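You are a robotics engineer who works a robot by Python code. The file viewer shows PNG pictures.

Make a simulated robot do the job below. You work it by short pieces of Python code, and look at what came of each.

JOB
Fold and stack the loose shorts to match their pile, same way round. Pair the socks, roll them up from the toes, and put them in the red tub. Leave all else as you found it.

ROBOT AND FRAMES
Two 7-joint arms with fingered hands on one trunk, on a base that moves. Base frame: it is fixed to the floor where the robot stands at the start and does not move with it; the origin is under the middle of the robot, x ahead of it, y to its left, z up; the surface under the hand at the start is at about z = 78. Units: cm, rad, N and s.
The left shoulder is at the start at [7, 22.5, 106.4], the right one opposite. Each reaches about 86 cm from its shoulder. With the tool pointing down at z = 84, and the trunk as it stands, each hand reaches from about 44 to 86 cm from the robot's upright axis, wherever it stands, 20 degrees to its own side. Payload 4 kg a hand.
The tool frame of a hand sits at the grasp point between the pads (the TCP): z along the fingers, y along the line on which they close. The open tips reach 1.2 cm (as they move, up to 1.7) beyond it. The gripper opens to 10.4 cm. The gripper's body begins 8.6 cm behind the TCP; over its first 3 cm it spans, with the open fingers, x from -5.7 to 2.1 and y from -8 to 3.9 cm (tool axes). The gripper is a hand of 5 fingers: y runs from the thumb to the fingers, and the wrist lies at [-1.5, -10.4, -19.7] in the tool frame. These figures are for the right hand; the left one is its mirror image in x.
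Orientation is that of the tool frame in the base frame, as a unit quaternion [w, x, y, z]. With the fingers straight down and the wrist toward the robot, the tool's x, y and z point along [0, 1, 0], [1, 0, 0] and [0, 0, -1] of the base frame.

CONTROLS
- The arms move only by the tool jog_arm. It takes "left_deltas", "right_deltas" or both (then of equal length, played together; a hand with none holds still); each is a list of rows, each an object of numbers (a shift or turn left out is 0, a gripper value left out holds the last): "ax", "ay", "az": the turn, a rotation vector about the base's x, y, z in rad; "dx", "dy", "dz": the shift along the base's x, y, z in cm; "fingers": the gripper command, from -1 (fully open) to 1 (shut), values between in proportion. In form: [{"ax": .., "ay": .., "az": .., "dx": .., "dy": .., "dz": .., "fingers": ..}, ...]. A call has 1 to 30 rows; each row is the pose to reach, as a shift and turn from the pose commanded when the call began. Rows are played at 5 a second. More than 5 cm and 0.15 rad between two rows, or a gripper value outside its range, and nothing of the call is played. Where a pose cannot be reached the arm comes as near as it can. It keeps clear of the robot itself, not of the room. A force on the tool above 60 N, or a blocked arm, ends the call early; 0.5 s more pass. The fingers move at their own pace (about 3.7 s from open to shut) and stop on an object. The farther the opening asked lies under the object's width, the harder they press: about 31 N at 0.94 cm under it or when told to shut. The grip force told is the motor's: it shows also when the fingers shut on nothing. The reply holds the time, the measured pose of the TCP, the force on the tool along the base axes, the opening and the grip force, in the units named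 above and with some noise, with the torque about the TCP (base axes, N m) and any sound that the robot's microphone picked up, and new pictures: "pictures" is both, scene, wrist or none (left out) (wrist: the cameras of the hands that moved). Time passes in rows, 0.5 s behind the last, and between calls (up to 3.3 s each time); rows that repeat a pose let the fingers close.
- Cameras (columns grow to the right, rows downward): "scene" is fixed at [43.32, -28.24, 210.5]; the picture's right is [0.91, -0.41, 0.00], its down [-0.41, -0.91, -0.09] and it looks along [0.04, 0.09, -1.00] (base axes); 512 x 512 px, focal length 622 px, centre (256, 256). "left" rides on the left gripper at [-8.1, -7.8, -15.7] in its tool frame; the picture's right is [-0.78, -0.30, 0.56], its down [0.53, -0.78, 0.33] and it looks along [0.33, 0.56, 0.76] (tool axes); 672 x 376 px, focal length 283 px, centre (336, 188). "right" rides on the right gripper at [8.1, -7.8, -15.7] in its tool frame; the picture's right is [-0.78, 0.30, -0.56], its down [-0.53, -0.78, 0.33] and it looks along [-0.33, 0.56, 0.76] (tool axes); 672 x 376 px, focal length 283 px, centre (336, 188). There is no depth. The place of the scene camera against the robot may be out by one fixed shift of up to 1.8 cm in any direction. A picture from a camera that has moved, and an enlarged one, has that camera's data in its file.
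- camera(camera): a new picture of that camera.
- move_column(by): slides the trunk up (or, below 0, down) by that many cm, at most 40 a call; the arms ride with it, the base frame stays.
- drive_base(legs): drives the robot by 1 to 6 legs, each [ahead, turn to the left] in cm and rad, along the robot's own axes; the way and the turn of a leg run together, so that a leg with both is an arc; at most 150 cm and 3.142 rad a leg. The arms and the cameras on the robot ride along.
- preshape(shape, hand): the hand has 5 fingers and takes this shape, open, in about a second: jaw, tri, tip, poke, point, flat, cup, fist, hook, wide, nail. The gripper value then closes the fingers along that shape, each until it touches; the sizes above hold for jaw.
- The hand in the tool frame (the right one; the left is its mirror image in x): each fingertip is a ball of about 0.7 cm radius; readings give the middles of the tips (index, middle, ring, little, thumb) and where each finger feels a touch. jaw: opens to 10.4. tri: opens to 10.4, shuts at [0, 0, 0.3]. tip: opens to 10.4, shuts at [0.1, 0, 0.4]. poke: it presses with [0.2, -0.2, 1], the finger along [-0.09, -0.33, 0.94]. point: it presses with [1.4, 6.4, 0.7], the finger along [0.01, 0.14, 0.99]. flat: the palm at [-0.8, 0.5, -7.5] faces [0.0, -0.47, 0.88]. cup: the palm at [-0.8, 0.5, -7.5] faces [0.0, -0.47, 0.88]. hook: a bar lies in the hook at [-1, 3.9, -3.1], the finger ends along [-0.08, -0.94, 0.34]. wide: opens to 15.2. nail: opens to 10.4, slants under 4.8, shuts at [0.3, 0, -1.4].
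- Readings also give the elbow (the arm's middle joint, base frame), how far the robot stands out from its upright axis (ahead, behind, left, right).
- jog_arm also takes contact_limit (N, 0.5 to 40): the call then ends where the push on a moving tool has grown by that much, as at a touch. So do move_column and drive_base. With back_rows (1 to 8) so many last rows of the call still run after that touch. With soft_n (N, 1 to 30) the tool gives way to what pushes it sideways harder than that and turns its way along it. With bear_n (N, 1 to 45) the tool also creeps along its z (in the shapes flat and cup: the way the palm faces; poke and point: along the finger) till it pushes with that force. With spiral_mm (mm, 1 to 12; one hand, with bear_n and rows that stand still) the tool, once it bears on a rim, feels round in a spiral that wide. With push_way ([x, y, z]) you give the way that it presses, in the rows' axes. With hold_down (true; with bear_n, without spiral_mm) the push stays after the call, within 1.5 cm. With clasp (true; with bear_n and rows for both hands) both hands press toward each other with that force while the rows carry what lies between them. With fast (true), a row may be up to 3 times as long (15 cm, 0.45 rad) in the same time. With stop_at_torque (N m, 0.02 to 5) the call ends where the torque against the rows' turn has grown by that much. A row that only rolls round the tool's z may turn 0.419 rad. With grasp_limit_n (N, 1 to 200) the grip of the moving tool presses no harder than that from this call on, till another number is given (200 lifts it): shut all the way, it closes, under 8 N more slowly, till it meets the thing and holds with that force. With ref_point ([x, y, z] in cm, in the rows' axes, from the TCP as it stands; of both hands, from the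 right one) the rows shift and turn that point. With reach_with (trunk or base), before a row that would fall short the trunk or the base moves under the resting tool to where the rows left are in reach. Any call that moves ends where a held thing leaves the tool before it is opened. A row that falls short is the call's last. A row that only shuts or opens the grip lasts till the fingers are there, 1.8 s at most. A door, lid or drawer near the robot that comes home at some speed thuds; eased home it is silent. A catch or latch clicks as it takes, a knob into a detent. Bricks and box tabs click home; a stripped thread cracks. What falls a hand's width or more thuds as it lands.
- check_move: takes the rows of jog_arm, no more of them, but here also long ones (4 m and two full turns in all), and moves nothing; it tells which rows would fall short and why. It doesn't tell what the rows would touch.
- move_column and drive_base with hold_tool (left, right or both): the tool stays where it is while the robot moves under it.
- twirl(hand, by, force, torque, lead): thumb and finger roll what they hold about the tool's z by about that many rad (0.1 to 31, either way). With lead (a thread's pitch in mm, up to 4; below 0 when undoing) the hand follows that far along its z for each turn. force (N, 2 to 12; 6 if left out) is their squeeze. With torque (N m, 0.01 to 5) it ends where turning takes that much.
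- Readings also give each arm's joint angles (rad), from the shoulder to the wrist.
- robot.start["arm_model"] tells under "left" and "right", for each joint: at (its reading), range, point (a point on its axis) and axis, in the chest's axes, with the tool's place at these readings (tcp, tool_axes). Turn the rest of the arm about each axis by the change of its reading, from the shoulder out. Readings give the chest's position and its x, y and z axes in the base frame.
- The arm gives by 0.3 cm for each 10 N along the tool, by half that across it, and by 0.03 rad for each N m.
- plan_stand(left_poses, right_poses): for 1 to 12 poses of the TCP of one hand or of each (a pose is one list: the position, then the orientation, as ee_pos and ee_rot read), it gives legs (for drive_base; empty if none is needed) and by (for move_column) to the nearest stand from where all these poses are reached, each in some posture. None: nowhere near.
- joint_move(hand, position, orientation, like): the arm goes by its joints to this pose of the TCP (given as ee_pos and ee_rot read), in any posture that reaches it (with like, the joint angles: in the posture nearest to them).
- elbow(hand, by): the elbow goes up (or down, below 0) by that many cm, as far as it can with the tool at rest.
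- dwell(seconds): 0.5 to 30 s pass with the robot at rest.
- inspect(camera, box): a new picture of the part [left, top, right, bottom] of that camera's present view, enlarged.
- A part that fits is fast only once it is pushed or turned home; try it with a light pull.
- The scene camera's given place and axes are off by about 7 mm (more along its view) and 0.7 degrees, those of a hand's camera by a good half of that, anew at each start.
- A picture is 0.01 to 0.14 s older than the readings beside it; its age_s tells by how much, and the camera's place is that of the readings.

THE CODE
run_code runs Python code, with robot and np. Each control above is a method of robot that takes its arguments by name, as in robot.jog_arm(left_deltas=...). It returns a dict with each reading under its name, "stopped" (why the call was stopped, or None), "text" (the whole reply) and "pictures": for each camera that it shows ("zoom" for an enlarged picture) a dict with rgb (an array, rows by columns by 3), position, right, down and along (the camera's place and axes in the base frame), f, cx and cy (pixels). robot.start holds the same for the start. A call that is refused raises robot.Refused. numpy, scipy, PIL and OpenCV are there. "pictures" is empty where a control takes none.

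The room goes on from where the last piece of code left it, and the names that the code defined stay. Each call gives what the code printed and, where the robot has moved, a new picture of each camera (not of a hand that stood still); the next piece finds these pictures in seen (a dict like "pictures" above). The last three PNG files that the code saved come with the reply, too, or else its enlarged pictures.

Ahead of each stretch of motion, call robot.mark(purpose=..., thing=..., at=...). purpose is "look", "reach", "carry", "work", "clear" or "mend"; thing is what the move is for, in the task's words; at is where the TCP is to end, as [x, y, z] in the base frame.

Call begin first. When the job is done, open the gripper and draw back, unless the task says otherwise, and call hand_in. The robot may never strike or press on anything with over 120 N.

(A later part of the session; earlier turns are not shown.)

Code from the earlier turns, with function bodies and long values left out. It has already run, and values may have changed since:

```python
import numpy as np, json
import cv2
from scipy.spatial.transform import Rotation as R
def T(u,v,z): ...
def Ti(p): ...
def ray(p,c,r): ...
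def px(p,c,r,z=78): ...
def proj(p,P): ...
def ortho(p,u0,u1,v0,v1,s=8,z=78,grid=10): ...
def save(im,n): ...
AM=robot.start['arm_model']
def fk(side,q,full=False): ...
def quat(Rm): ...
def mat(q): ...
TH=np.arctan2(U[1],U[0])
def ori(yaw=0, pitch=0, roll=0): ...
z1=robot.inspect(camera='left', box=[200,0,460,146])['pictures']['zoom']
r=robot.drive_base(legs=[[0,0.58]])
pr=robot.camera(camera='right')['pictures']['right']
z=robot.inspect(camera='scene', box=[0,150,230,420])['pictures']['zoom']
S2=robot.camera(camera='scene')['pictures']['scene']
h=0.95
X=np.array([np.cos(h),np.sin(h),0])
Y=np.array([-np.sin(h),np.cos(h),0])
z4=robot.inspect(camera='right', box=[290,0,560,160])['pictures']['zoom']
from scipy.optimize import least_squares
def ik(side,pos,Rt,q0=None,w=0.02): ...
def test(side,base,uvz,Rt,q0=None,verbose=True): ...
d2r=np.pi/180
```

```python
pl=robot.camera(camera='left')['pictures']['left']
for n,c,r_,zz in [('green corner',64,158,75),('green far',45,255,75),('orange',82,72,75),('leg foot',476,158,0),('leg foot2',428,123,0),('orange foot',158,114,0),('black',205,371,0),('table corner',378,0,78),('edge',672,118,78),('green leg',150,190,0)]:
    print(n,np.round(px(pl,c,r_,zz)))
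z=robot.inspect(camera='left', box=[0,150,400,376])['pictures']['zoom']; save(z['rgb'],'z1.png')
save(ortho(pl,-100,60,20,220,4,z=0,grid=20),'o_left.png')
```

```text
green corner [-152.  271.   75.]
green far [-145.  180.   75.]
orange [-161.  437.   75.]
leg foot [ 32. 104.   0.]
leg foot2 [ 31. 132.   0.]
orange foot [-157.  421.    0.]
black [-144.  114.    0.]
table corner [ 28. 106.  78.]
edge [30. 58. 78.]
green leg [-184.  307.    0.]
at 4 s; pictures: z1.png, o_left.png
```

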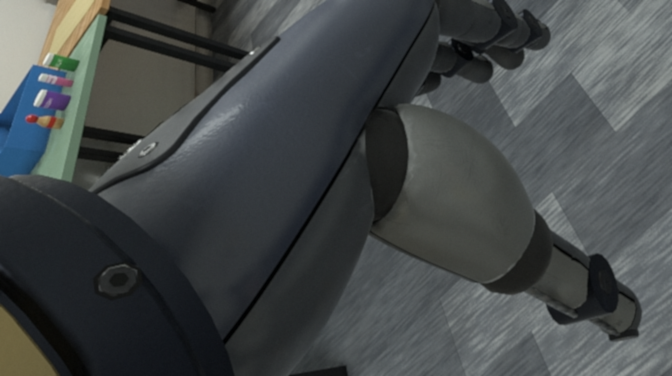

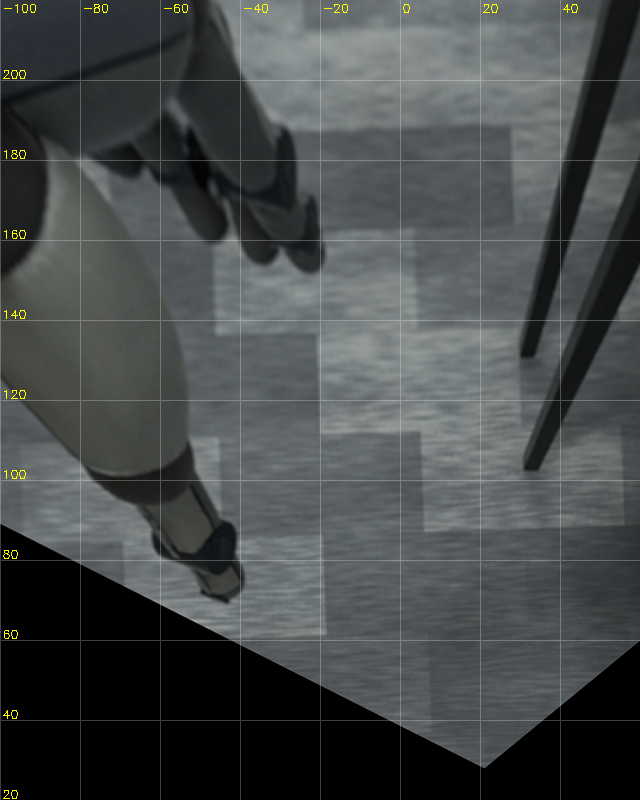

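```python
r=robot.drive_base(legs=[[55,0.29],[0,-0.98]])
print(r['text'])
pl=robot.camera(camera='left')['pictures']['left']
save(ortho(pl,25,110,45,115,11,z=80,grid=5),'o_left.png')
```

```text
clock: 9.8
left_ee_pos: [82.44, 73.69, 96.57]
left_ee_rot: [0.0, 0.614, 0.79, 0.0]
left_ft_force: [1.3, 0.6, -0.6]
left_torque: [0.02, 0.1, 0.02]
left_width: 10.37
left_gripper_force: 0.1
left_shape: jaw
left_fingertips: [[-0.6, 5.79, 0.26], [1.1, 5.9, 0.41], [2.81, 6.02, 0.02], [4.29, 5.68, -1.93], [0.0, -5.92, 0.2]]
left_joint angles: [1.449, 0.461, -1.098, 1.677, 0.906, -1.691, 1.009]
left_elbow: [53.29, 94.0, 103.6]
right_ee_pos: [84.35, 26.99, 90.25]
right_ee_rot: [0.0, 0.613, 0.79, 0.0]
right_ft_force: [-0.4, -1.2, 1.8]
right_torque: [0.12, 0.06, 0.15]
right_width: 10.37
right_gripper_force: 0.1
right_shape: jaw
right_fingertips: [[0.61, 5.88, 0.25], [-1.07, 5.87, 0.42], [-2.85, 5.91, 0.1], [-4.25, 5.7, -1.97], [-0.03, -5.89, 0.18]]
right_joint angles: [0.539, 1.021, -0.119, 2.033, 0.981, -1.618, 0.45]
right_elbow: [55.6, 5.7, 92.5]
trunk travel left (down, up): [-55.9, 38.1]
robot x, y, heading: [26.02, 50.08, 0.251]
stands out: [68.0, 27.0, 43.0, 58.0]
chest position: [26.06, 50.29, 106.4]
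chest axes: [[0.969, 0.2469, -0.0004], [-0.2469, 0.969, 0.0002], [0.0005, -0.0001, 1.0]]
at 10 s; pictures: scene, right, left, o_left.png
```

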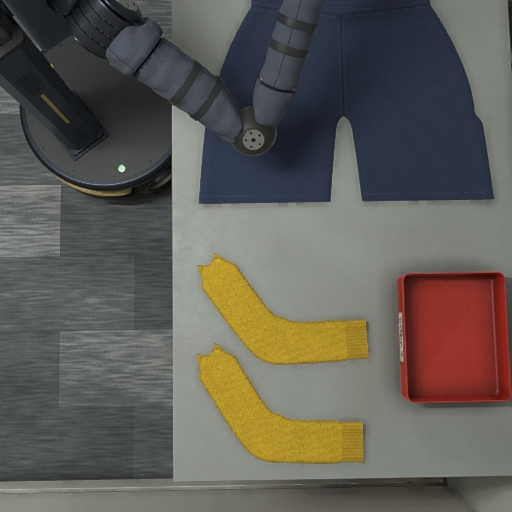

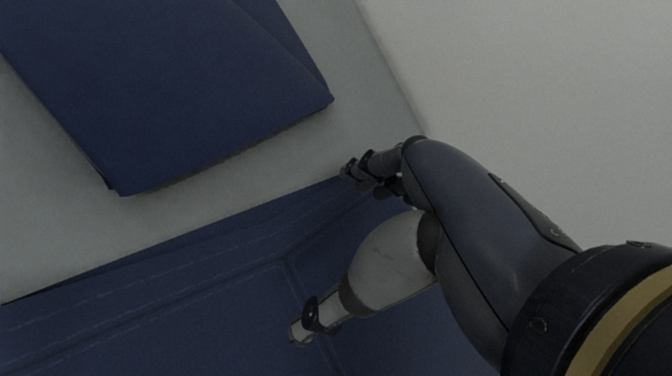

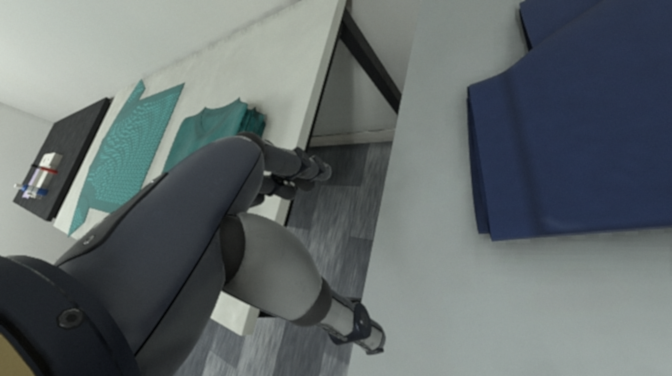

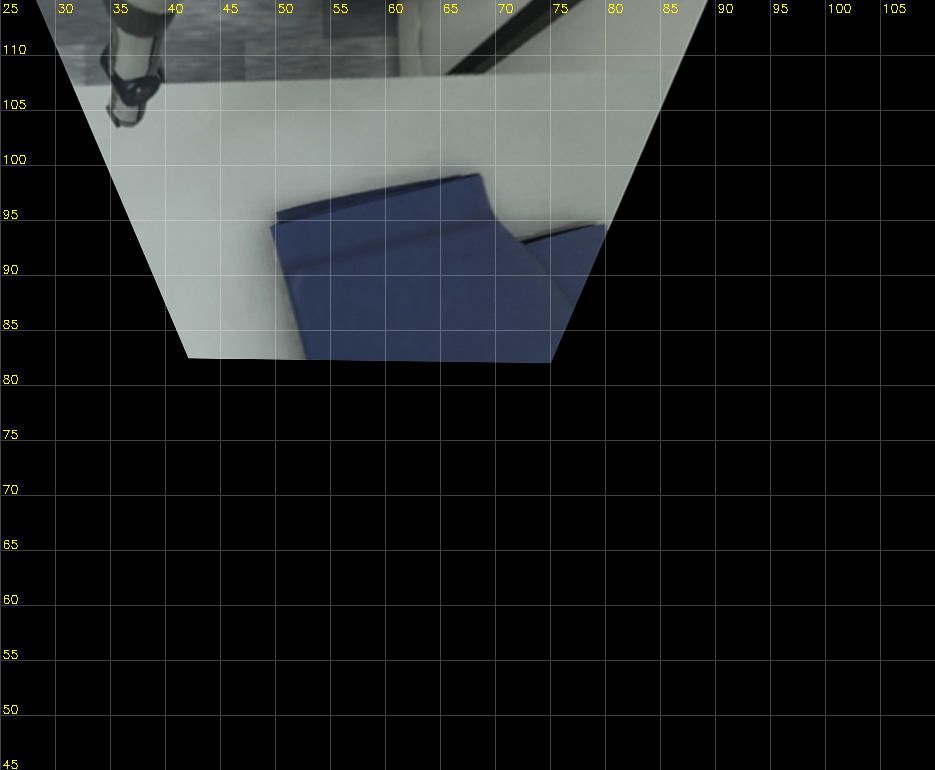

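```python
S3=robot.camera(camera='scene')['pictures']['scene']
PL3=pl; PR3=robot.camera(camera='right')['pictures']['right']
zl=robot.inspect(camera='left', box=[420,0,672,260])['pictures']['zoom']
zr=robot.inspect(camera='right', box=[0,0,380,230])['pictures']['zoom']
def gam(im,g=0.6): return (255*(im/255.)**g).astype(np.uint8)
save(gam(zl['rgb']),'z1.png'); save(gam(zr['rgb']),'z2.png')
save(gam(ortho(PR3,40,100,50,100,15,z=80,grid=5)),'o_right.png')
print(Ti(zl['position']),Ti(zr['position']))
```

```text
[ 44.08732373  89.79196393 112.38      ] [ 54.80136212  60.51446777 106.02      ]
at 10 s; pictures: z1.png, z2.png, o_right.png
```

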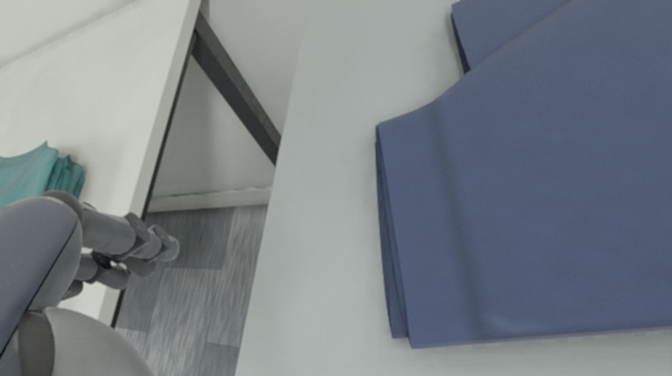

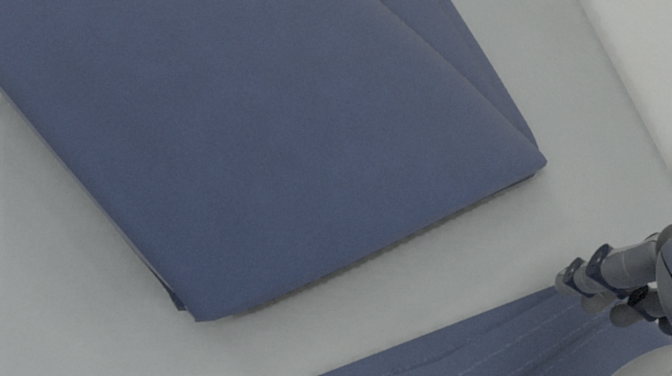

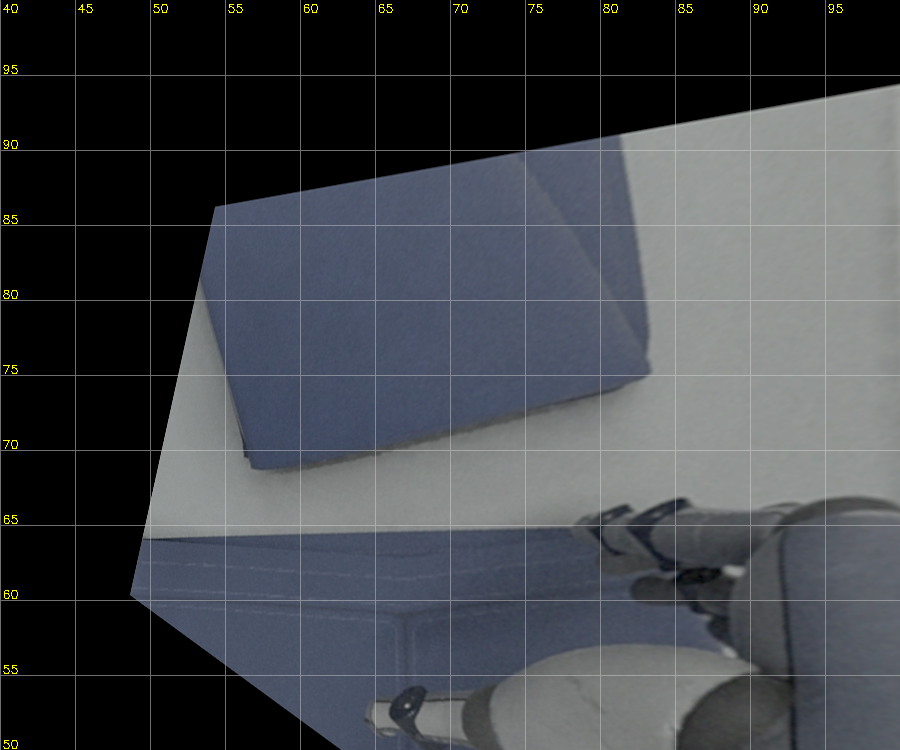

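```python
r=robot.drive_base(legs=[[0,-0.662]])
print(r['text'])
print(Ti(r['chest position']),Ti(r['left_ee_pos']),Ti(r['right_ee_pos']))
PL4=robot.camera(camera='left')['pictures']['left'];PR4=robot.camera(camera='right')['pictures']['right'];S4=robot.camera(camera='scene')['pictures']['scene']
save(gam(ortho(PL4,25,110,10,100,10,z=78.2,grid=5)),'o_left.png')
save(gam(ortho(PR4,25,110,-10,70,10,z=78.2,grid=5)),'o_right.png')
```

```text
clock: 12.3
left_ee_pos: [84.87, 34.09, 96.57]
left_ee_rot: [0.0, 0.837, 0.548, 0.0]
left_ft_force: [1.8, -0.5, 1.3]
left_torque: [0.19, 0.23, -0.04]
left_width: 10.37
left_gripper_force: 0.1
left_shape: jaw
left_fingertips: [[-0.6, 5.79, 0.26], [1.1, 5.9, 0.41], [2.81, 6.02, 0.02], [4.29, 5.68, -1.93], [0.0, -5.92, 0.2]]
left_joint angles: [1.449, 0.461, -1.096, 1.679, 0.906, -1.691, 1.009]
left_elbow: [74.4, 68.0, 103.6]
right_ee_pos: [57.77, -3.95, 90.27]
right_ee_rot: [0.0, 0.836, 0.548, 0.0]
right_ft_force: [-1.2, -1.0, 0.2]
right_torque: [0.13, -0.21, 0.12]
right_width: 10.37
right_gripper_force: 0.1
right_shape: jaw
right_fingertips: [[0.61, 5.88, 0.25], [-1.07, 5.87, 0.42], [-2.85, 5.91, 0.1], [-4.25, 5.7, -1.97], [-0.03, -5.89, 0.18]]
right_joint angles: [0.541, 1.021, -0.119, 2.033, 0.981, -1.62, 0.45]
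right_elbow: [22.0, -3.1, 92.5]
trunk travel left (down, up): [-55.9, 38.1]
robot x, y, heading: [26.24, 49.96, -0.409]
stands out: [68.0, 27.0, 43.0, 58.0]
chest position: [26.04, 50.22, 106.4]
chest axes: [[0.9166, -0.3997, -0.0002], [0.3997, 0.9166, 0.0004], [0.0, -0.0004, 1.0]]
[  3.25431819  56.47600741 106.4       ] [63.54115362 65.78424429 96.57      ] [54.34396352 19.99272439 90.27      ]
at 12 s; pictures: scene, right, left, o_left.png, o_right.png
```

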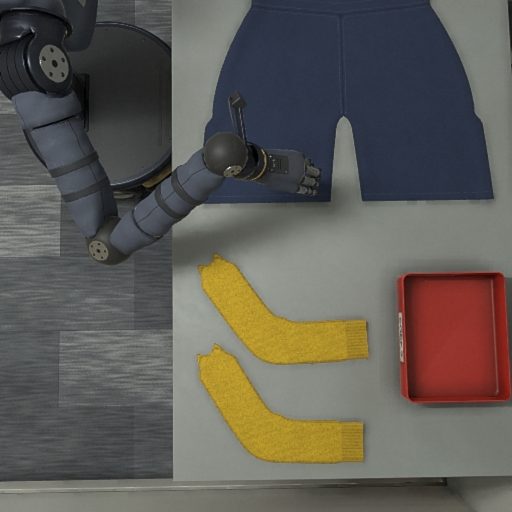

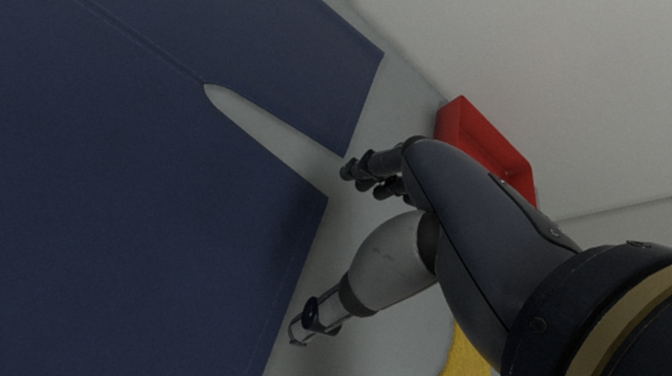

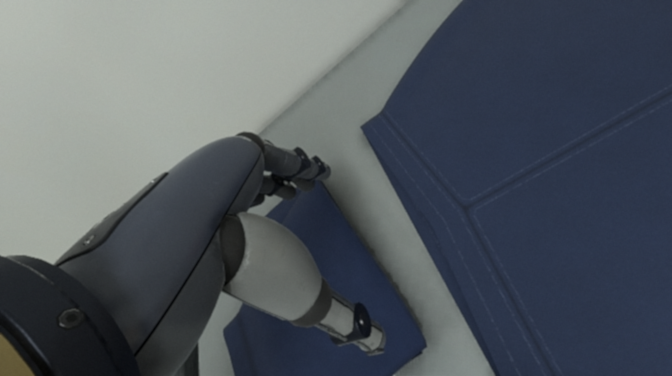

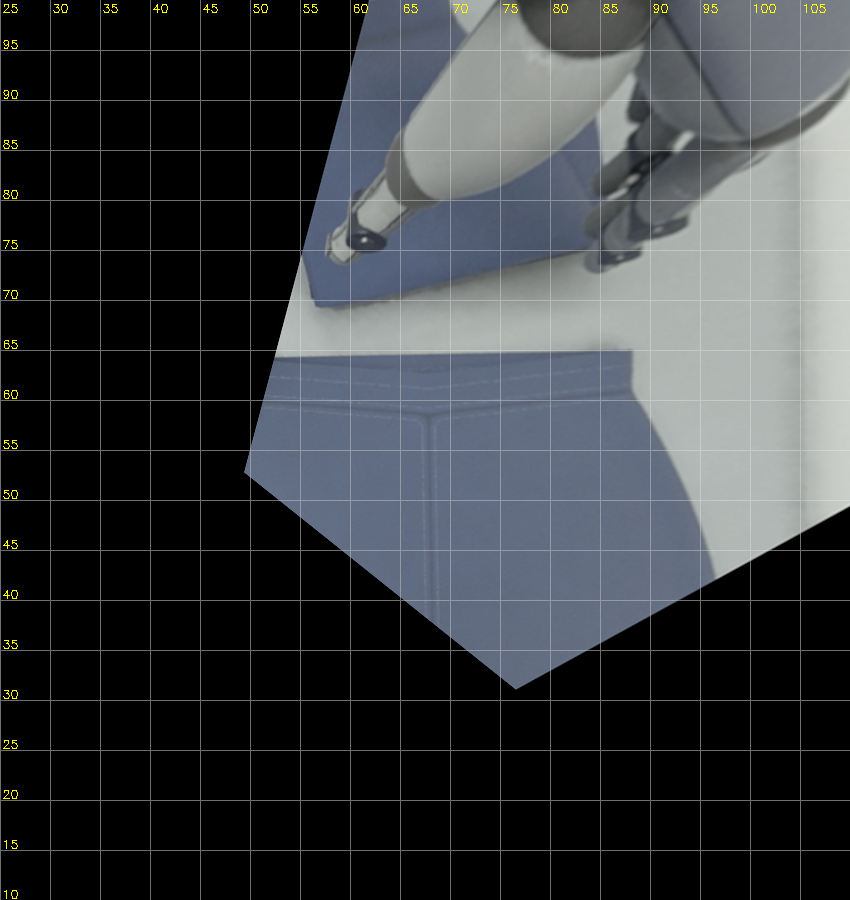

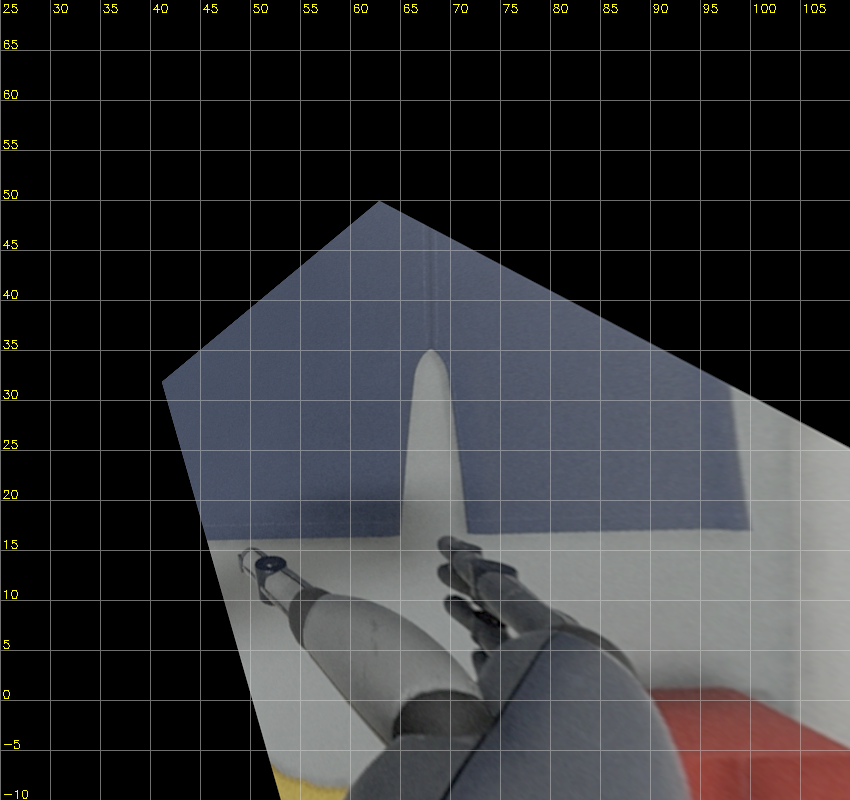

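```python
ST={'r':r}
def upd(r):
    if 'left_ee_pos' in r: ST['r']=r
    return r
def pose(side):
    r=ST['r']; return np.array(r[side+'_ee_pos'],float),mat(r[side+'_ee_rot'])
def gval(w): return float(np.clip(1-2*w/10.4,-1,1))
from scipy.interpolate import PchipInterpolator
def path(side,wps,n,ease=True,ts=None,start=None):
    """wps: list of (uvz, Rmat or None, width or None). rows relative to the present pose"""
    p0,R0=pose(side) if start is None else start
    P=[p0];RV=[np.zeros(3)];W=[ST['r'][side+'_width']];usew=any(w[2] is not None for w in wps)
    for uvz,Rm,w in wps:
        P.append(T(*uvz)); RV.append(RV[-1] if Rm is None else R.from_matrix(Rm@R0.T).as_rotvec()); W.append(W[-1] if w is None else w)
    P=np.array(P);RV=np.array(RV)
    if ts is None:
        d=np.maximum(np.linalg.norm(np.diff(P,axis=0),axis=1),np.linalg.norm(np.diff(RV,axis=0),axis=1)*30)+1e-3
        ts=np.r_[0,np.cumsum(d)]/d.sum()
    s=np.arange(1,n+1)/n
    if ease: s=0.5*s+0.5*(3*s**2-2*s**3)
    f=PchipInterpolator(ts,np.c_[P-p0,RV,W])(s)
    rows=[]
    for x in f:
        row=dict(dx=float(x[0]),dy=float(x[1]),dz=float(x[2]),ax=float(x[3]),ay=float(x[4]),az=float(x[5]))
        if usew: row['fingers']=gval(x[6])
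        rows.append(row)
    return rows
def steps(rows):
    a=np.array([[0]*6]+[[r.get(k,0) for k in ('dx','dy','dz','ax','ay','az')] for r in rows]); d=np.diff(a,axis=0)
    return round(np.linalg.norm(d[:,:3],axis=1).max(),2),round(np.linalg.norm(d[:,3:],axis=1).max(),3)
def rel(du=0,dv=0,dz=0,g=None,rv=None):
    p=T(du,dv,dz); row=dict(dx=float(p[0]),dy=float(p[1]),dz=float(p[2]))
    if g is not None: row['fingers']=float(g)
    if rv is not None:
        a=T(*rv); row.update(ax=float(a[0]),ay=float(a[1]),az=float(a[2]))
    return row
def show(r=None,sides=('left','right')):
    r=ST['r'] if r is None else r
    print('t',r['clock'],'stopped',r['stopped'],'chest',np.round(Ti(r['chest position']),1),'hd %.1f'%np.degrees(np.arctan2(r['chest axes'][0][1],r['chest axes'][0][0])-TH))
    for s in sides:
        Rm=mat(r[s+'_ee_rot'])
        print(s,np.round(Ti(r[s+'_ee_pos']),2),'y',np.round(Ti(Rm[:,1]),2),'z',np.round(Ti(Rm[:,2]),2),'F',np.round(Ti(r[s+'_ft_force']),1),'w',r[s+'_width'],'grip',r[s+'_gripper_force'],'elbow',np.round(Ti(r[s+'_elbow'])),'q',r[s+'_joint angles'])
    for l in r['text'].split('\n'):
        if any(k in l for k in ('touch','sound','short','mean','heard','feel')): print('  |',l)
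def jog(L=None,Rr=None,**k):
    a={}
    if L is not None: a['left_deltas']=L
    if Rr is not None: a['right_deltas']=Rr
    r=upd(robot.jog_arm(**a,**k)); show(r,[s for s,x in (('left',L),('right',Rr)) if x is not None]); return r
def cam(c): return robot.camera(camera=c)['pictures'][c]
L=path('left',[((52.4,61.8,79.5),ori(),5.5)],10); Rr=path('right',[((41.5,19,79.5),ori(),5.5)],10)
print(steps(L),steps(Rr))
print(robot.check_move(left_deltas=L,right_deltas=Rr)['text'])
for cz in (106.4,112.4):
    test('right',(3.25,56.5,0.01,cz),(41.5,19,79.5),ori())
    test('right',(3.25,56.5,0.01,cz),(48,19,92),ori())
    test('left',(3.25,56.5,0.01,cz),(52.4,61.8,79.5),ori())
```

```text
(np.float64(2.58), np.float64(0.001)) (np.float64(2.08), np.float64(0.001))
every row is in reach
left fingertips at the last pose, as now bent (base frame): [[78.1, 32.1, 79.2], [78.9, 33.6, 79.1], [79.7, 35.1, 79.5], [80.0, 36.6, 81.4], [67.7, 37.4, 79.3]]
right fingertips at the last pose, as now bent (base frame): [[51.2, -1.4, 79.2], [50.6, -3.0, 79.1], [49.9, -4.5, 79.5], [49.1, -5.8, 81.4], [40.2, 2.8, 79.3]]
right (3.25, 56.5, 0.01, 106.4) (41.5, 19, 79.5) err 0.00 q [ 0.48  1.85 -0.93  2.39  0.78 -0.67  1.1 ] elbow [  8.   2. 114.] reach 27
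right (3.25, 56.5, 0.01, 106.4) (48, 19, 92) err 0.00 q [ 0.3   1.04  0.22  2.22  1.06 -1.74  0.46] elbow [17.  5. 91.] reach 32
left (3.25, 56.5, 0.01, 106.4) (52.4, 61.8, 79.5) err 0.00 q [ 1.11  0.5  -1.31  2.06  0.58 -1.67  1.36] elbow [37. 93. 94.] reach 36
right (3.25, 56.5, 0.01, 112.4) (41.5, 19, 79.5) err 0.00 q [ 0.32  1.73 -0.95  2.31  0.49 -0.65  1.27] elbow [ 11.   1. 116.] reach 30
right (3.25, 56.5, 0.01, 112.4) (48, 19, 92) err 0.00 q [ 0.06  1.02  0.25  2.23  0.97 -1.55  0.44] elbow [14.  6. 96.] reach 32
left (3.25, 56.5, 0.01, 112.4) (52.4, 61.8, 79.5) err 0.00 q [ 1.01  0.5  -1.38  2.    0.45 -1.56  1.38] elbow [35. 94. 97.] reach 38
at 12 s; pictures: scene
```

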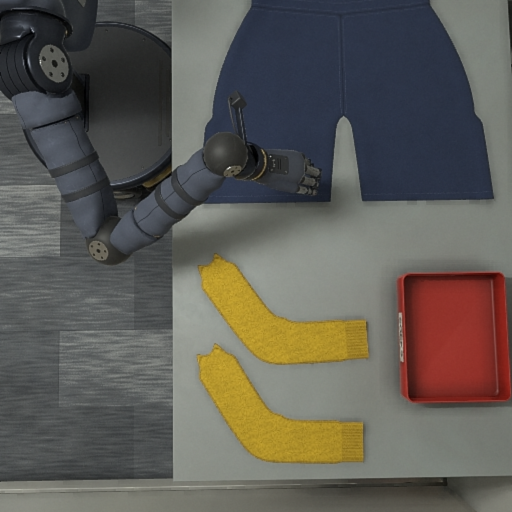

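```python
robot.mark(purpose='reach',thing='the loose shorts, near waist and hem corners',at=list(T(41.5,19,79.5)))
upd(robot.move_column(by=6)); show()
L=path('left',[((52.4,61.8,82.5),ori(),5.6)],9); Rr=path('right',[((41.5,19,82.5),ori(),5.6)],9)
print(steps(L),steps(Rr))
r=jog(L,Rr)
print(r['left_fingertips'],r['right_fingertips'])
def tips(side):
    p,Rm=pose(side); return np.array([Ti(p+Rm@np.array(t)) for t in ST['r'][side+'_fingertips']])
def overlay(im,u0,v1,s,pts,col=(255,0,0)):
    im=np.ascontiguousarray(im)
    for p in pts: cv2.circle(im,(int(round((p[0]-u0)*s)),int(round((v1-p[1])*s))),int(0.7*s),col,1)
    return im
pl=cam('left');pr=cam('right')
save(overlay(gam(ortho(pl,35,75,45,80,20,z=78.2,grid=5)),35,80,20,tips('left')),'o_left.png')
save(overlay(gam(ortho(pr,25,65,5,40,20,z=78.2,grid=5)),25,40,20,tips('right')),'o_right.png')
```

```text
t 13.6 stopped None chest [  3.3  56.5 112.5] hd 0.6
left [ 63.56  65.81 102.46] y [ 1.    0.01 -0.  ] z [-0.  0. -1.] F [ 0.8 -0.4  0.5] w 10.37 grip 0.0 elbow [ 40.  92. 110.] q [1.445, 0.461, -1.098, 1.681, 0.902, -1.689, 1.011]
right [54.36 19.99 96.25] y [1.   0.01 0.  ] z [ 0.  0. -1.] F [-1.7  0.7 -0.1] w 10.37 grip 0.0 elbow [21.  6. 98.] q [0.536, 1.019, -0.113, 2.035, 0.977, -1.618, 0.449]
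(np.float64(3.22), np.float64(0.001)) (np.float64(2.61), np.float64(0.001))
t 15.8 stopped None chest [  3.2  56.5 112.4] hd 0.6
left [52.32 61.78 82.58] y [1. 0. 0.] z [ 0.  0. -1.] F [ 1.6 -0.6  1.5] w 5.54 grip 0.0 elbow [36. 93. 98.] q [1.052, 0.503, -1.346, 2.04, 0.506, -1.623, 1.372]
right [41.44 19.04 82.55] y [1. 0. 0.] z [ 0.  0. -1.] F [0.2 1.1 0.2] w 5.85 grip 0.0 elbow [ 3.  9. 92.] q [-0.457, 0.831, 0.457, 2.356, 0.791, -1.318, 0.335]
[[-0.63, 3.49, 0.42], [1.14, 3.42, 0.41], [2.77, 3.68, -0.02], [4.24, 3.63, -1.2], [-0.01, -3.38, 0.31]] [[0.58, 3.53, 0.34], [-1.0, 3.53, 0.42], [-2.79, 3.59, 0.07], [-4.3, 3.73, -1.17], [-0.02, -3.68, 0.3]]
at 16 s; pictures: scene, right, left, o_left.png, o_right.png
```

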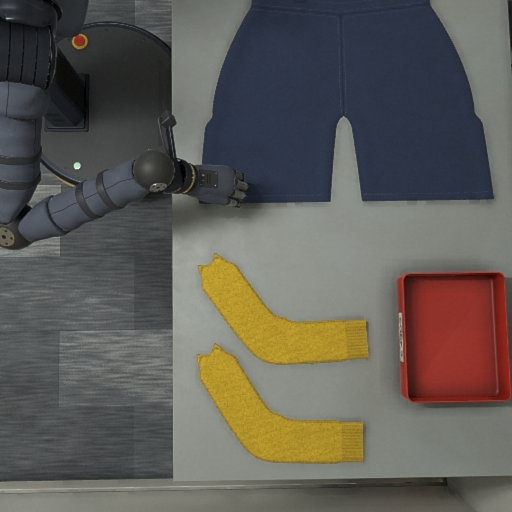

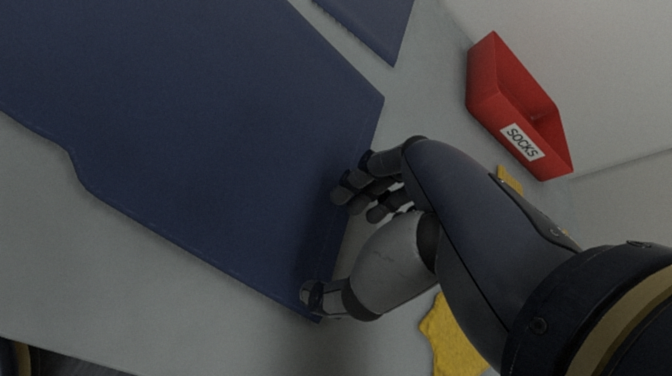

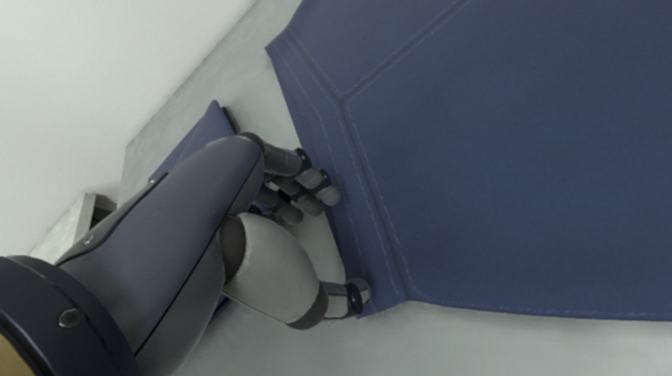

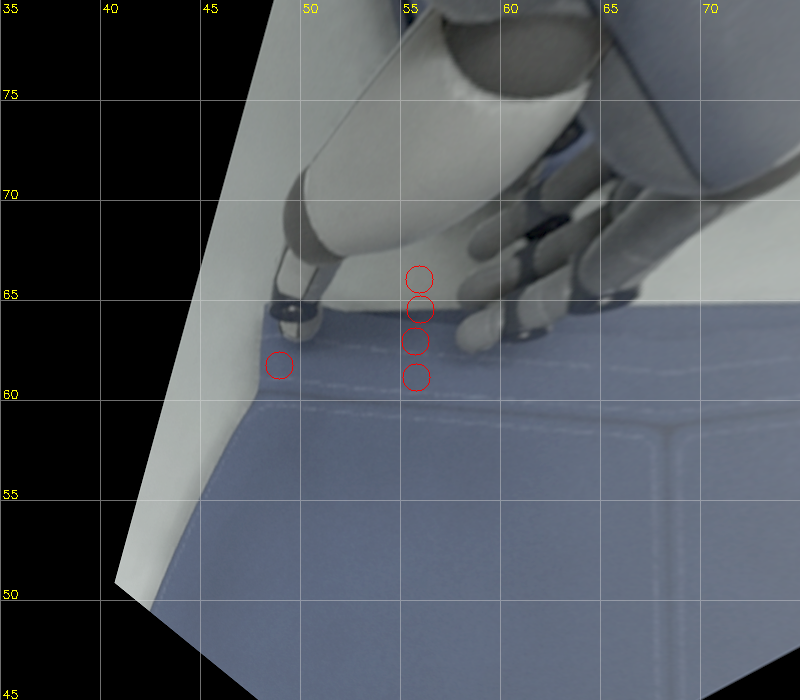

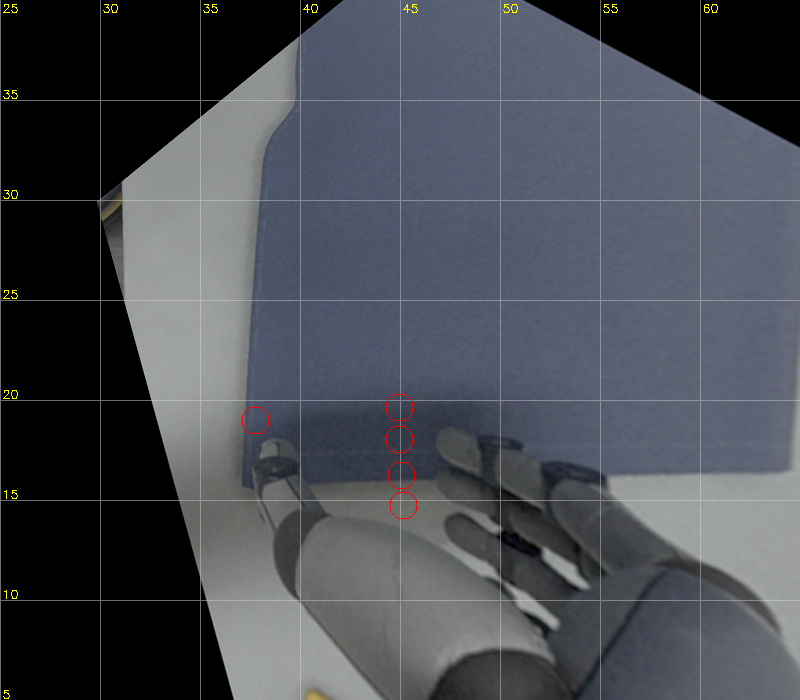

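```python
L=path('left',[((52.75,61.7,80.3),ori(),None)],3); Rr=path('right',[((42.2,19.1,80.3),ori(),None)],3)
r=jog(L,Rr)
robot.mark(purpose='reach',thing='the loose shorts, pinching the near waist and hem corners',at=list(T(44,19,79.3)))
r=jog([rel()]*6,[rel()]*6,bear_n=7)
print(r['text'])
print(tips('left'),tips('right'))
```

```text
t 16.8 stopped None chest [  3.2  56.5 112.4] hd 0.6
left [52.85 61.76 80.31] y [1. 0. 0.] z [ 0. -0. -1.] F [ 0.2 -0.1  2.4] w 5.62 grip 0.0 elbow [36. 93. 98.] q [1.037, 0.503, -1.384, 1.997, 0.475, -1.566, 1.381]
right [42.29 19.14 80.34] y [1. 0. 0.] z [ 0. -0. -1.] F [-0.7  0.6  1.4] w 5.54 grip 0.1 elbow [ 3.  9. 92.] q [-0.436, 0.815, 0.382, 2.307, 0.738, -1.269, 0.326]
t 18.4 stopped None chest [  3.2  56.5 112.4] hd 0.6
left [52.82 61.71 79.55] y [1. 0. 0.] z [ 0. -0. -1.] F [-0.4  0.6  1.6] w 5.62 grip 0.0 elbow [36. 94. 97.] q [1.023, 0.501, -1.393, 1.986, 0.457, -1.553, 1.384]
right [42.18 19.06 79.47] y [1. 0. 0.] z [ 0.  0. -1.] F [0.2 0.8 2. ] w 5.54 grip 0.0 elbow [ 3. 10. 91.] q [-0.449, 0.801, 0.374, 2.295, 0.723, -1.244, 0.314]
  | left_mean force: [0.85, 0.23, 1.6]
  | right_mean force: [0.06, 0.27, 1.52]
clock: 18.4
left_ee_pos: [73.42, 34.75, 79.55]
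left_ee_rot: [0.001, 0.839, 0.545, 0.0]
left_ft_force: [-0.1, 0.7, 1.6]
left_mean force: [0.85, 0.23, 1.6]
left_torque: [-0.05, 0.07, 0.01]
left_width: 5.62
left_gripper_force: 0.0
left_shape: jaw
left_fingertips: [[-0.63, 3.49, 0.42], [1.14, 3.42, 0.41], [2.77, 3.68, -0.02], [4.24, 3.63, -1.2], [-0.03, -3.57, 0.29]]
left_joint angles: [1.023, 0.501, -1.393, 1.986, 0.457, -1.553, 1.384]
left_elbow: [70.7, 70.8, 97.1]
right_ee_pos: [46.29, 0.17, 79.47]
right_ee_rot: [0.001, 0.839, 0.545, 0.001]
right_ft_force: [0.5, 0.7, 2.0]
right_mean force: [0.06, 0.27, 1.52]
right_torque: [-0.05, 0.1, 0.08]
right_width: 5.54
right_gripper_force: 0.0
right_shape: jaw
right_fingertips: [[0.58, 3.53, 0.34], [-1.0, 3.53, 0.42], [-2.79, 3.59, 0.07], [-4.3, 3.73, -1.17], [0.01, -3.54, 0.27]]
right_joint angles: [-0.449, 0.801, 0.374, 2.295, 0.723, -1.244, 0.314]
right_elbow: [6.4, 7.8, 91.4]
left joints allow a turn about the tool's z of: [4.014, -1.745]
right joints allow a turn about the tool's z of: [1.047, -3.84]
trunk travel left (down, up): [-61.9, 32.1]
robot x, y, heading: [26.25, 49.96, -0.407]
stands out: [56.0, 27.0, 43.0, 54.0]
chest position: [26.03, 50.25, 112.37]
chest axes: [[0.9167, -0.3995, 0.0001], [0.3995, 0.9167, 0.0001], [-0.0001, 0.0, 1.0]]
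[[56.31244407 61.08661176 79.13653757]
 [56.23860501 62.85646614 79.14449273]
 [56.49436198 64.48749005 79.57315271]
 [56.43920658 65.95865838 80.75146575]
 [49.25095647 61.67149127 79.25404846]] [[45.71212668 19.65173984 79.14010386]
 [45.71576274 18.07179128 79.05917602]
 [45.77866376 16.28171766 79.40828902]
 [45.91849905 14.77128797 80.64778418]
 [38.64320868 19.06643052 79.19021751]]
at 18 s; pictures: scene, right, left
```

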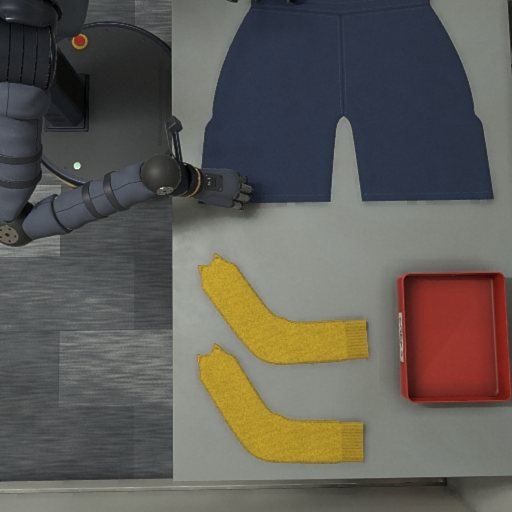

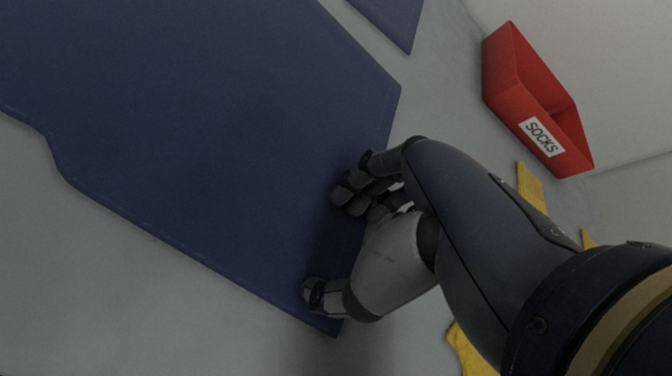

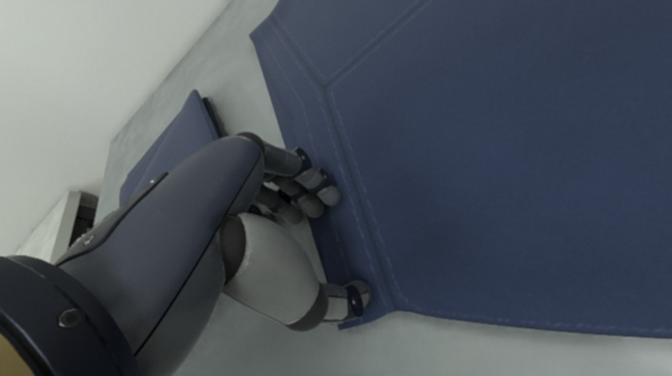

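```python
r=jog([rel()]*10,[rel()]*10,bear_n=7)
print([l for l in r['text'].split('\n') if 'finger' in l or 'bear' in l])
```

```text
t 21.1 stopped None chest [  3.2  56.5 112.4] hd 0.6
left [52.79 61.68 79.43] y [ 1.   -0.    0.01] z [ 0.01 -0.   -1.  ] F [-0.6  0.8  8. ] w 5.62 grip 0.0 elbow [36. 93. 97.] q [1.019, 0.503, -1.393, 1.986, 0.452, -1.546, 1.382]
right [42.27 19.12 79.35] y [1. 0. 0.] z [ 0. -0. -1.] F [ 0.7 -0.6  4.8] w 5.54 grip 0.1 elbow [ 3. 10. 91.] q [-0.442, 0.803, 0.361, 2.292, 0.717, -1.246, 0.318]
  | left_mean force: [-0.29, 0.77, 6.25]
  | right_mean force: [0.77, -0.34, 5.87]
['left_fingertips: [[-0.63, 3.49, 0.42], [1.14, 3.42, 0.41], [2.77, 3.68, -0.02], [4.24, 3.63, -1.2], [-0.03, -3.57, 0.29]]', 'right_fingertips: [[0.58, 3.53, 0.34], [-1.0, 3.53, 0.42], [-2.79, 3.59, 0.07], [-4.3, 3.73, -1.17], [0.01, -3.54, 0.27]]']
at 21 s; pictures: scene
```

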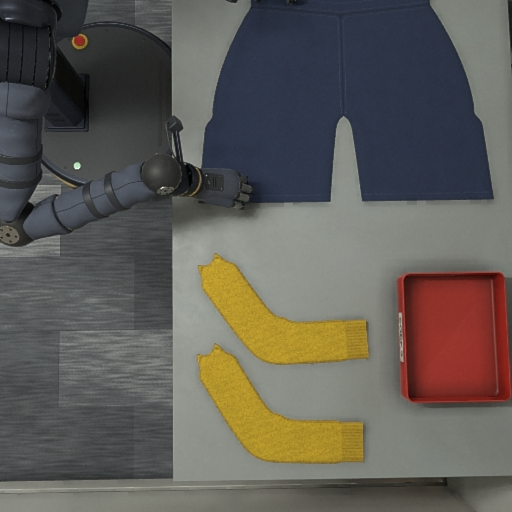

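```python
def pinch_rows(w0,dirv=(0,0),follow=0.0,step=0.42,hold=5,rv=None):
    ws=list(np.arange(w0-step,1.3,-step))+[0]*(hold+1)
    rows=[];wa=w0
    for w in ws:
        wa=max(w,wa-0.5,0.4)
        s=follow*(w0-wa)/2
        rows.append(rel(dirv[0]*s,dirv[1]*s,0,gval(w),rv))
    return rows
rows=pinch_rows(5.6,(1,0),0.8,rv=(0,-0.015,0))
print(len(rows))
r=jog(rows,rows,bear_n=7)
print([l for l in r['text'].split('\n') if 'finger' in l or 'bear' in l])
zl=robot.inspect(camera='left', box=[230,160,450,350])['pictures']['zoom']
zr=robot.inspect(camera='right', box=[230,160,450,350])['pictures']['zoom']
save(gam(zl['rgb']),'z1.png'); save(gam(zr['rgb']),'z2.png')
```

```text
16
t 24.8 stopped None chest [  3.1  56.6 112.4] hd 0.6
left [54.85 61.73 79.4 ] y [ 1.   -0.    0.02] z [ 0.02 -0.   -1.  ] F [0.2 1.5 8.5] w 0.82 grip 31.0 elbow [36. 93. 97.] q [1.026, 0.49, -1.379, 1.923, 0.452, -1.504, 1.347]
right [44.28 19.15 79.33] y [1.   0.   0.02] z [ 0.02 -0.   -1.  ] F [-0.7  1.4  6.6] w 0.86 grip 30.8 elbow [ 5. 10. 91.] q [-0.36, 0.817, 0.298, 2.243, 0.702, -1.241, 0.328]
  | left_mean force: [-1.5, -0.01, 7.52]
  | right_mean force: [-0.65, 2.4, 7.77]
['left_fingertips: [[-0.93, 1.37, 0.46], [1.12, 1.11, 0.33], [2.74, 0.82, -0.03], [4.14, 1.02, -1.21], [-0.81, -0.1, -0.14]]', 'right_fingertips: [[0.05, 1.5, 0.4], [-1.12, 1.21, 0.43], [-2.72, 0.78, -0.04], [-4.28, 0.98, -1.2], [-0.06, 0.09, -0.15]]']
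at 25 s; pictures: scene, right, left, z1.png, z2.png
```

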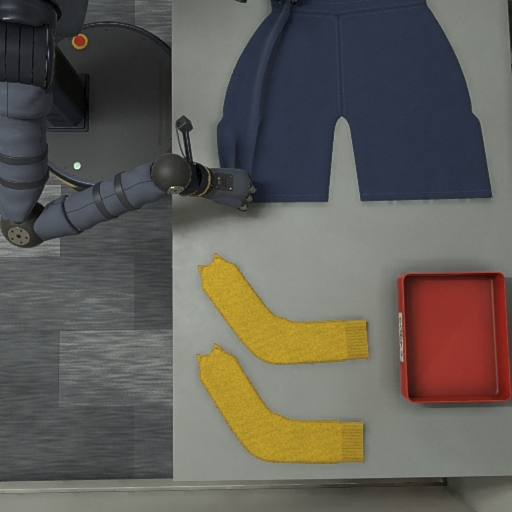

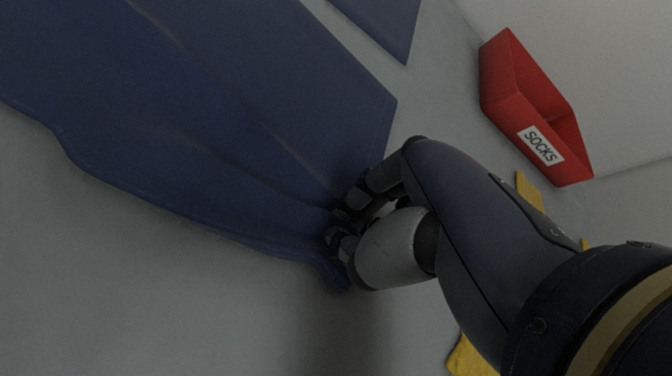

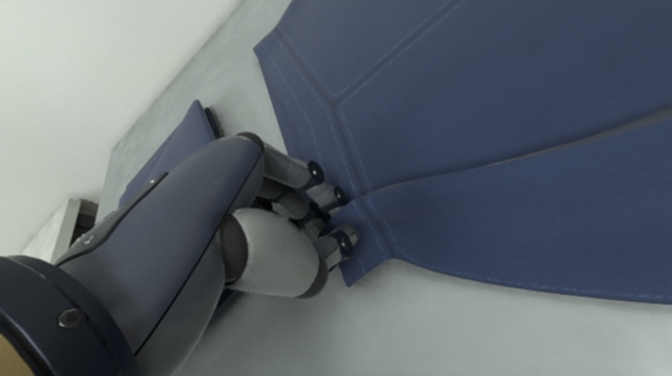

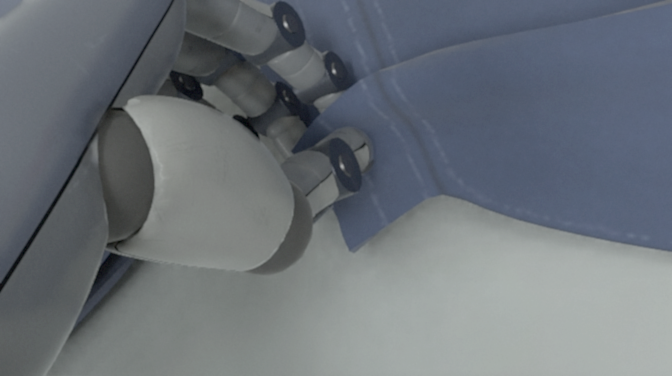

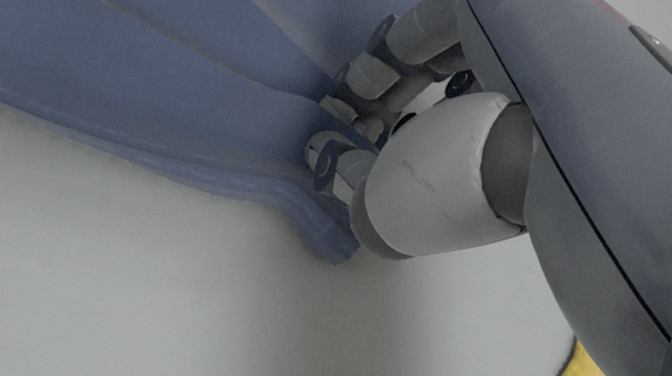

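```python
robot.mark(purpose='work',thing='the loose shorts, folding the near leg onto the far leg',at=list(T(88.7,19.8,80.5)))
L=path('left',[((56,61.8,82),ori(),None),((59.5,61.9,86.5),ori(),None)],10,ts=[0,0.35,1]); Rr=path('right',[((46.5,19.2,83.5),ori(),None),((56.5,19.4,94),ori(),None)],10,ts=[0,0.3,1])
print(steps(L),steps(Rr))
r=jog(L,Rr)
```

```text
(np.float64(1.06), np.float64(0.006)) (np.float64(2.49), np.float64(0.006))
t 27.4 stopped None chest [  3.3  56.5 112.4] hd 0.6
left [59.56 61.85 86.11] y [ 1. -0. -0.] z [-0. -0. -1.] F [-0.1 -0.2  2.2] w 0.62 grip 30.7 elbow [ 38.  92. 101.] q [1.154, 0.45, -1.265, 1.813, 0.621, -1.543, 1.21]
right [56.6  19.39 93.75] y [ 1.  0. -0.] z [-0. -0. -1.] F [-0.5 -1.  -0.3] w 0.55 grip 31.1 elbow [22.  8. 97.] q [0.532, 0.946, -0.133, 1.951, 0.894, -1.588, 0.389]
at 27 s; pictures: scene, right, left
```

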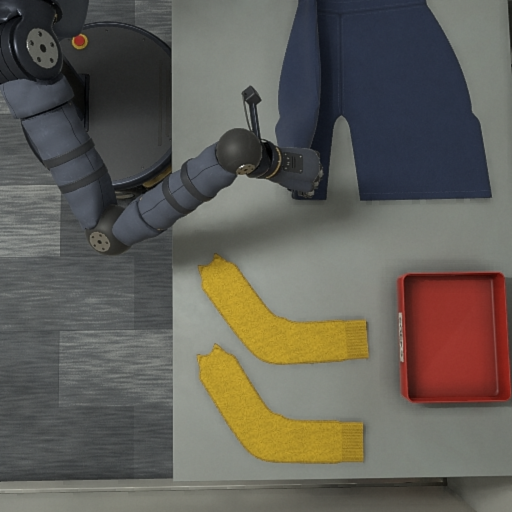

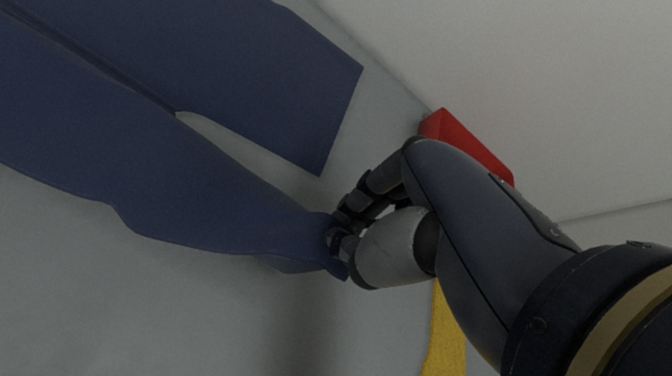

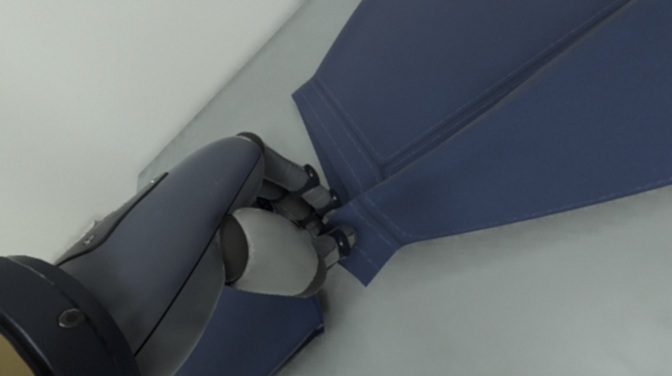

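```python
r=upd(robot.drive_base(legs=[[14.5,0]])); show()
```

```text
t 29.4 stopped None chest [ 18.1  56.7 112.4] hd 0.5
left [74.38 61.99 86.01] y [ 1. -0. -0.] z [-0. -0. -1.] F [ 1.4 -1.4  0.6] w 0.62 grip 31.5 elbow [ 53.  92. 101.] q [1.154, 0.45, -1.265, 1.813, 0.621, -1.543, 1.21]
right [71.34 19.52 93.58] y [ 1. -0. -0.] z [-0. -0. -1.] F [-0.9 -0.6  1.4] w 0.55 grip 31.5 elbow [37.  8. 96.] q [0.525, 0.946, -0.129, 1.955, 0.894, -1.587, 0.389]
at 29 s; pictures: scene, right, left
```

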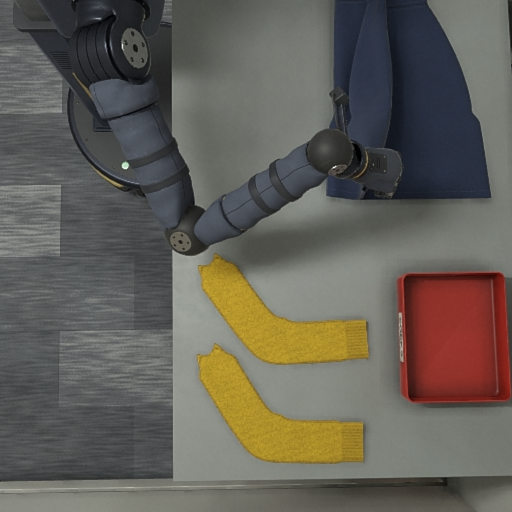

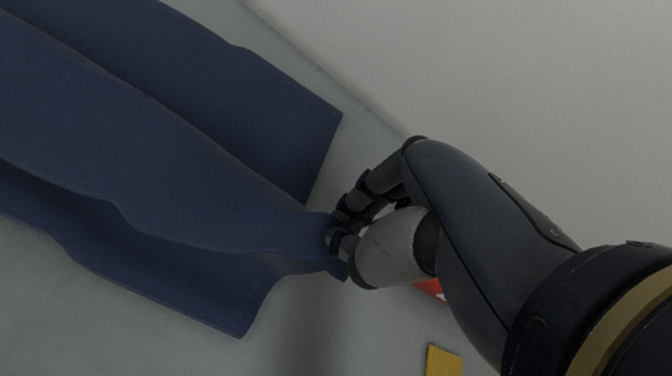

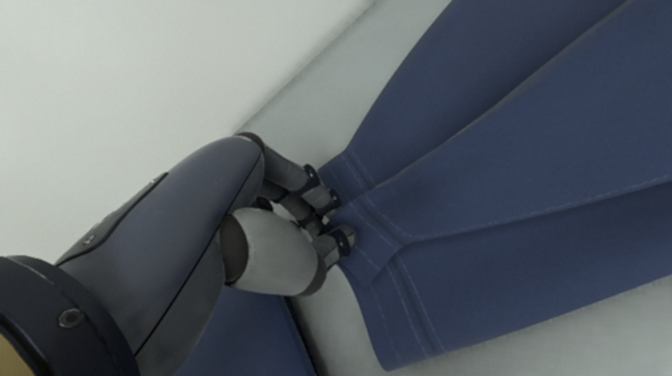

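```python
L=path('left',[((77.8,62.1,82.0),ori(),None)],11); Rr=path('right',[((81,19.7,89),ori(),None),((88.0,19.9,82.3),ori(),None)],11)
print(steps(L),steps(Rr)); print(robot.check_move(left_deltas=L,right_deltas=Rr)['text'][:80])
r=jog(L,Rr)
pl=cam('left');pr=cam('right');ps=cam('scene')
save(gam(ortho(pl,55,105,30,80,16,z=78.6,grid=5)),'o_left.png')
save(gam(ortho(pr,55,105,5,55,16,z=78.6,grid=5)),'o_right.png')
z=robot.inspect(camera='scene', box=[290,0,512,222])['pictures']['zoom']; save(gam(ortho(z,60,108,10,62,16,z=78.6,grid=5)),'o_scene.png')
```

```text
(np.float64(0.6), np.float64(0.001)) (np.float64(2.24), np.float64(0.001))
every row is in reach
left fingertips at the last pose, as now bent (base frame)
t 32.6 stopped None chest [ 18.   56.7 112.4] hd 0.5
left [77.69 62.1  82.1 ] y [ 1. -0. -0.] z [-0. -0. -1.] F [ 1.9 -1.   1.1] w 0.62 grip 30.9 elbow [53. 91. 99.] q [1.114, 0.412, -1.286, 1.646, 0.574, -1.407, 1.154]
right [87.86 19.91 82.34] y [1. 0. 0.] z [ 0. -0. -1.] F [-2.3  0.3  1.1] w 0.55 grip 30.7 elbow [47. 17. 95.] q [0.836, 0.593, -0.412, 1.173, 0.663, -1.201, 0.103]
at 33 s; pictures: scene, right, left, o_left.png, o_right.png, o_scene.png
```

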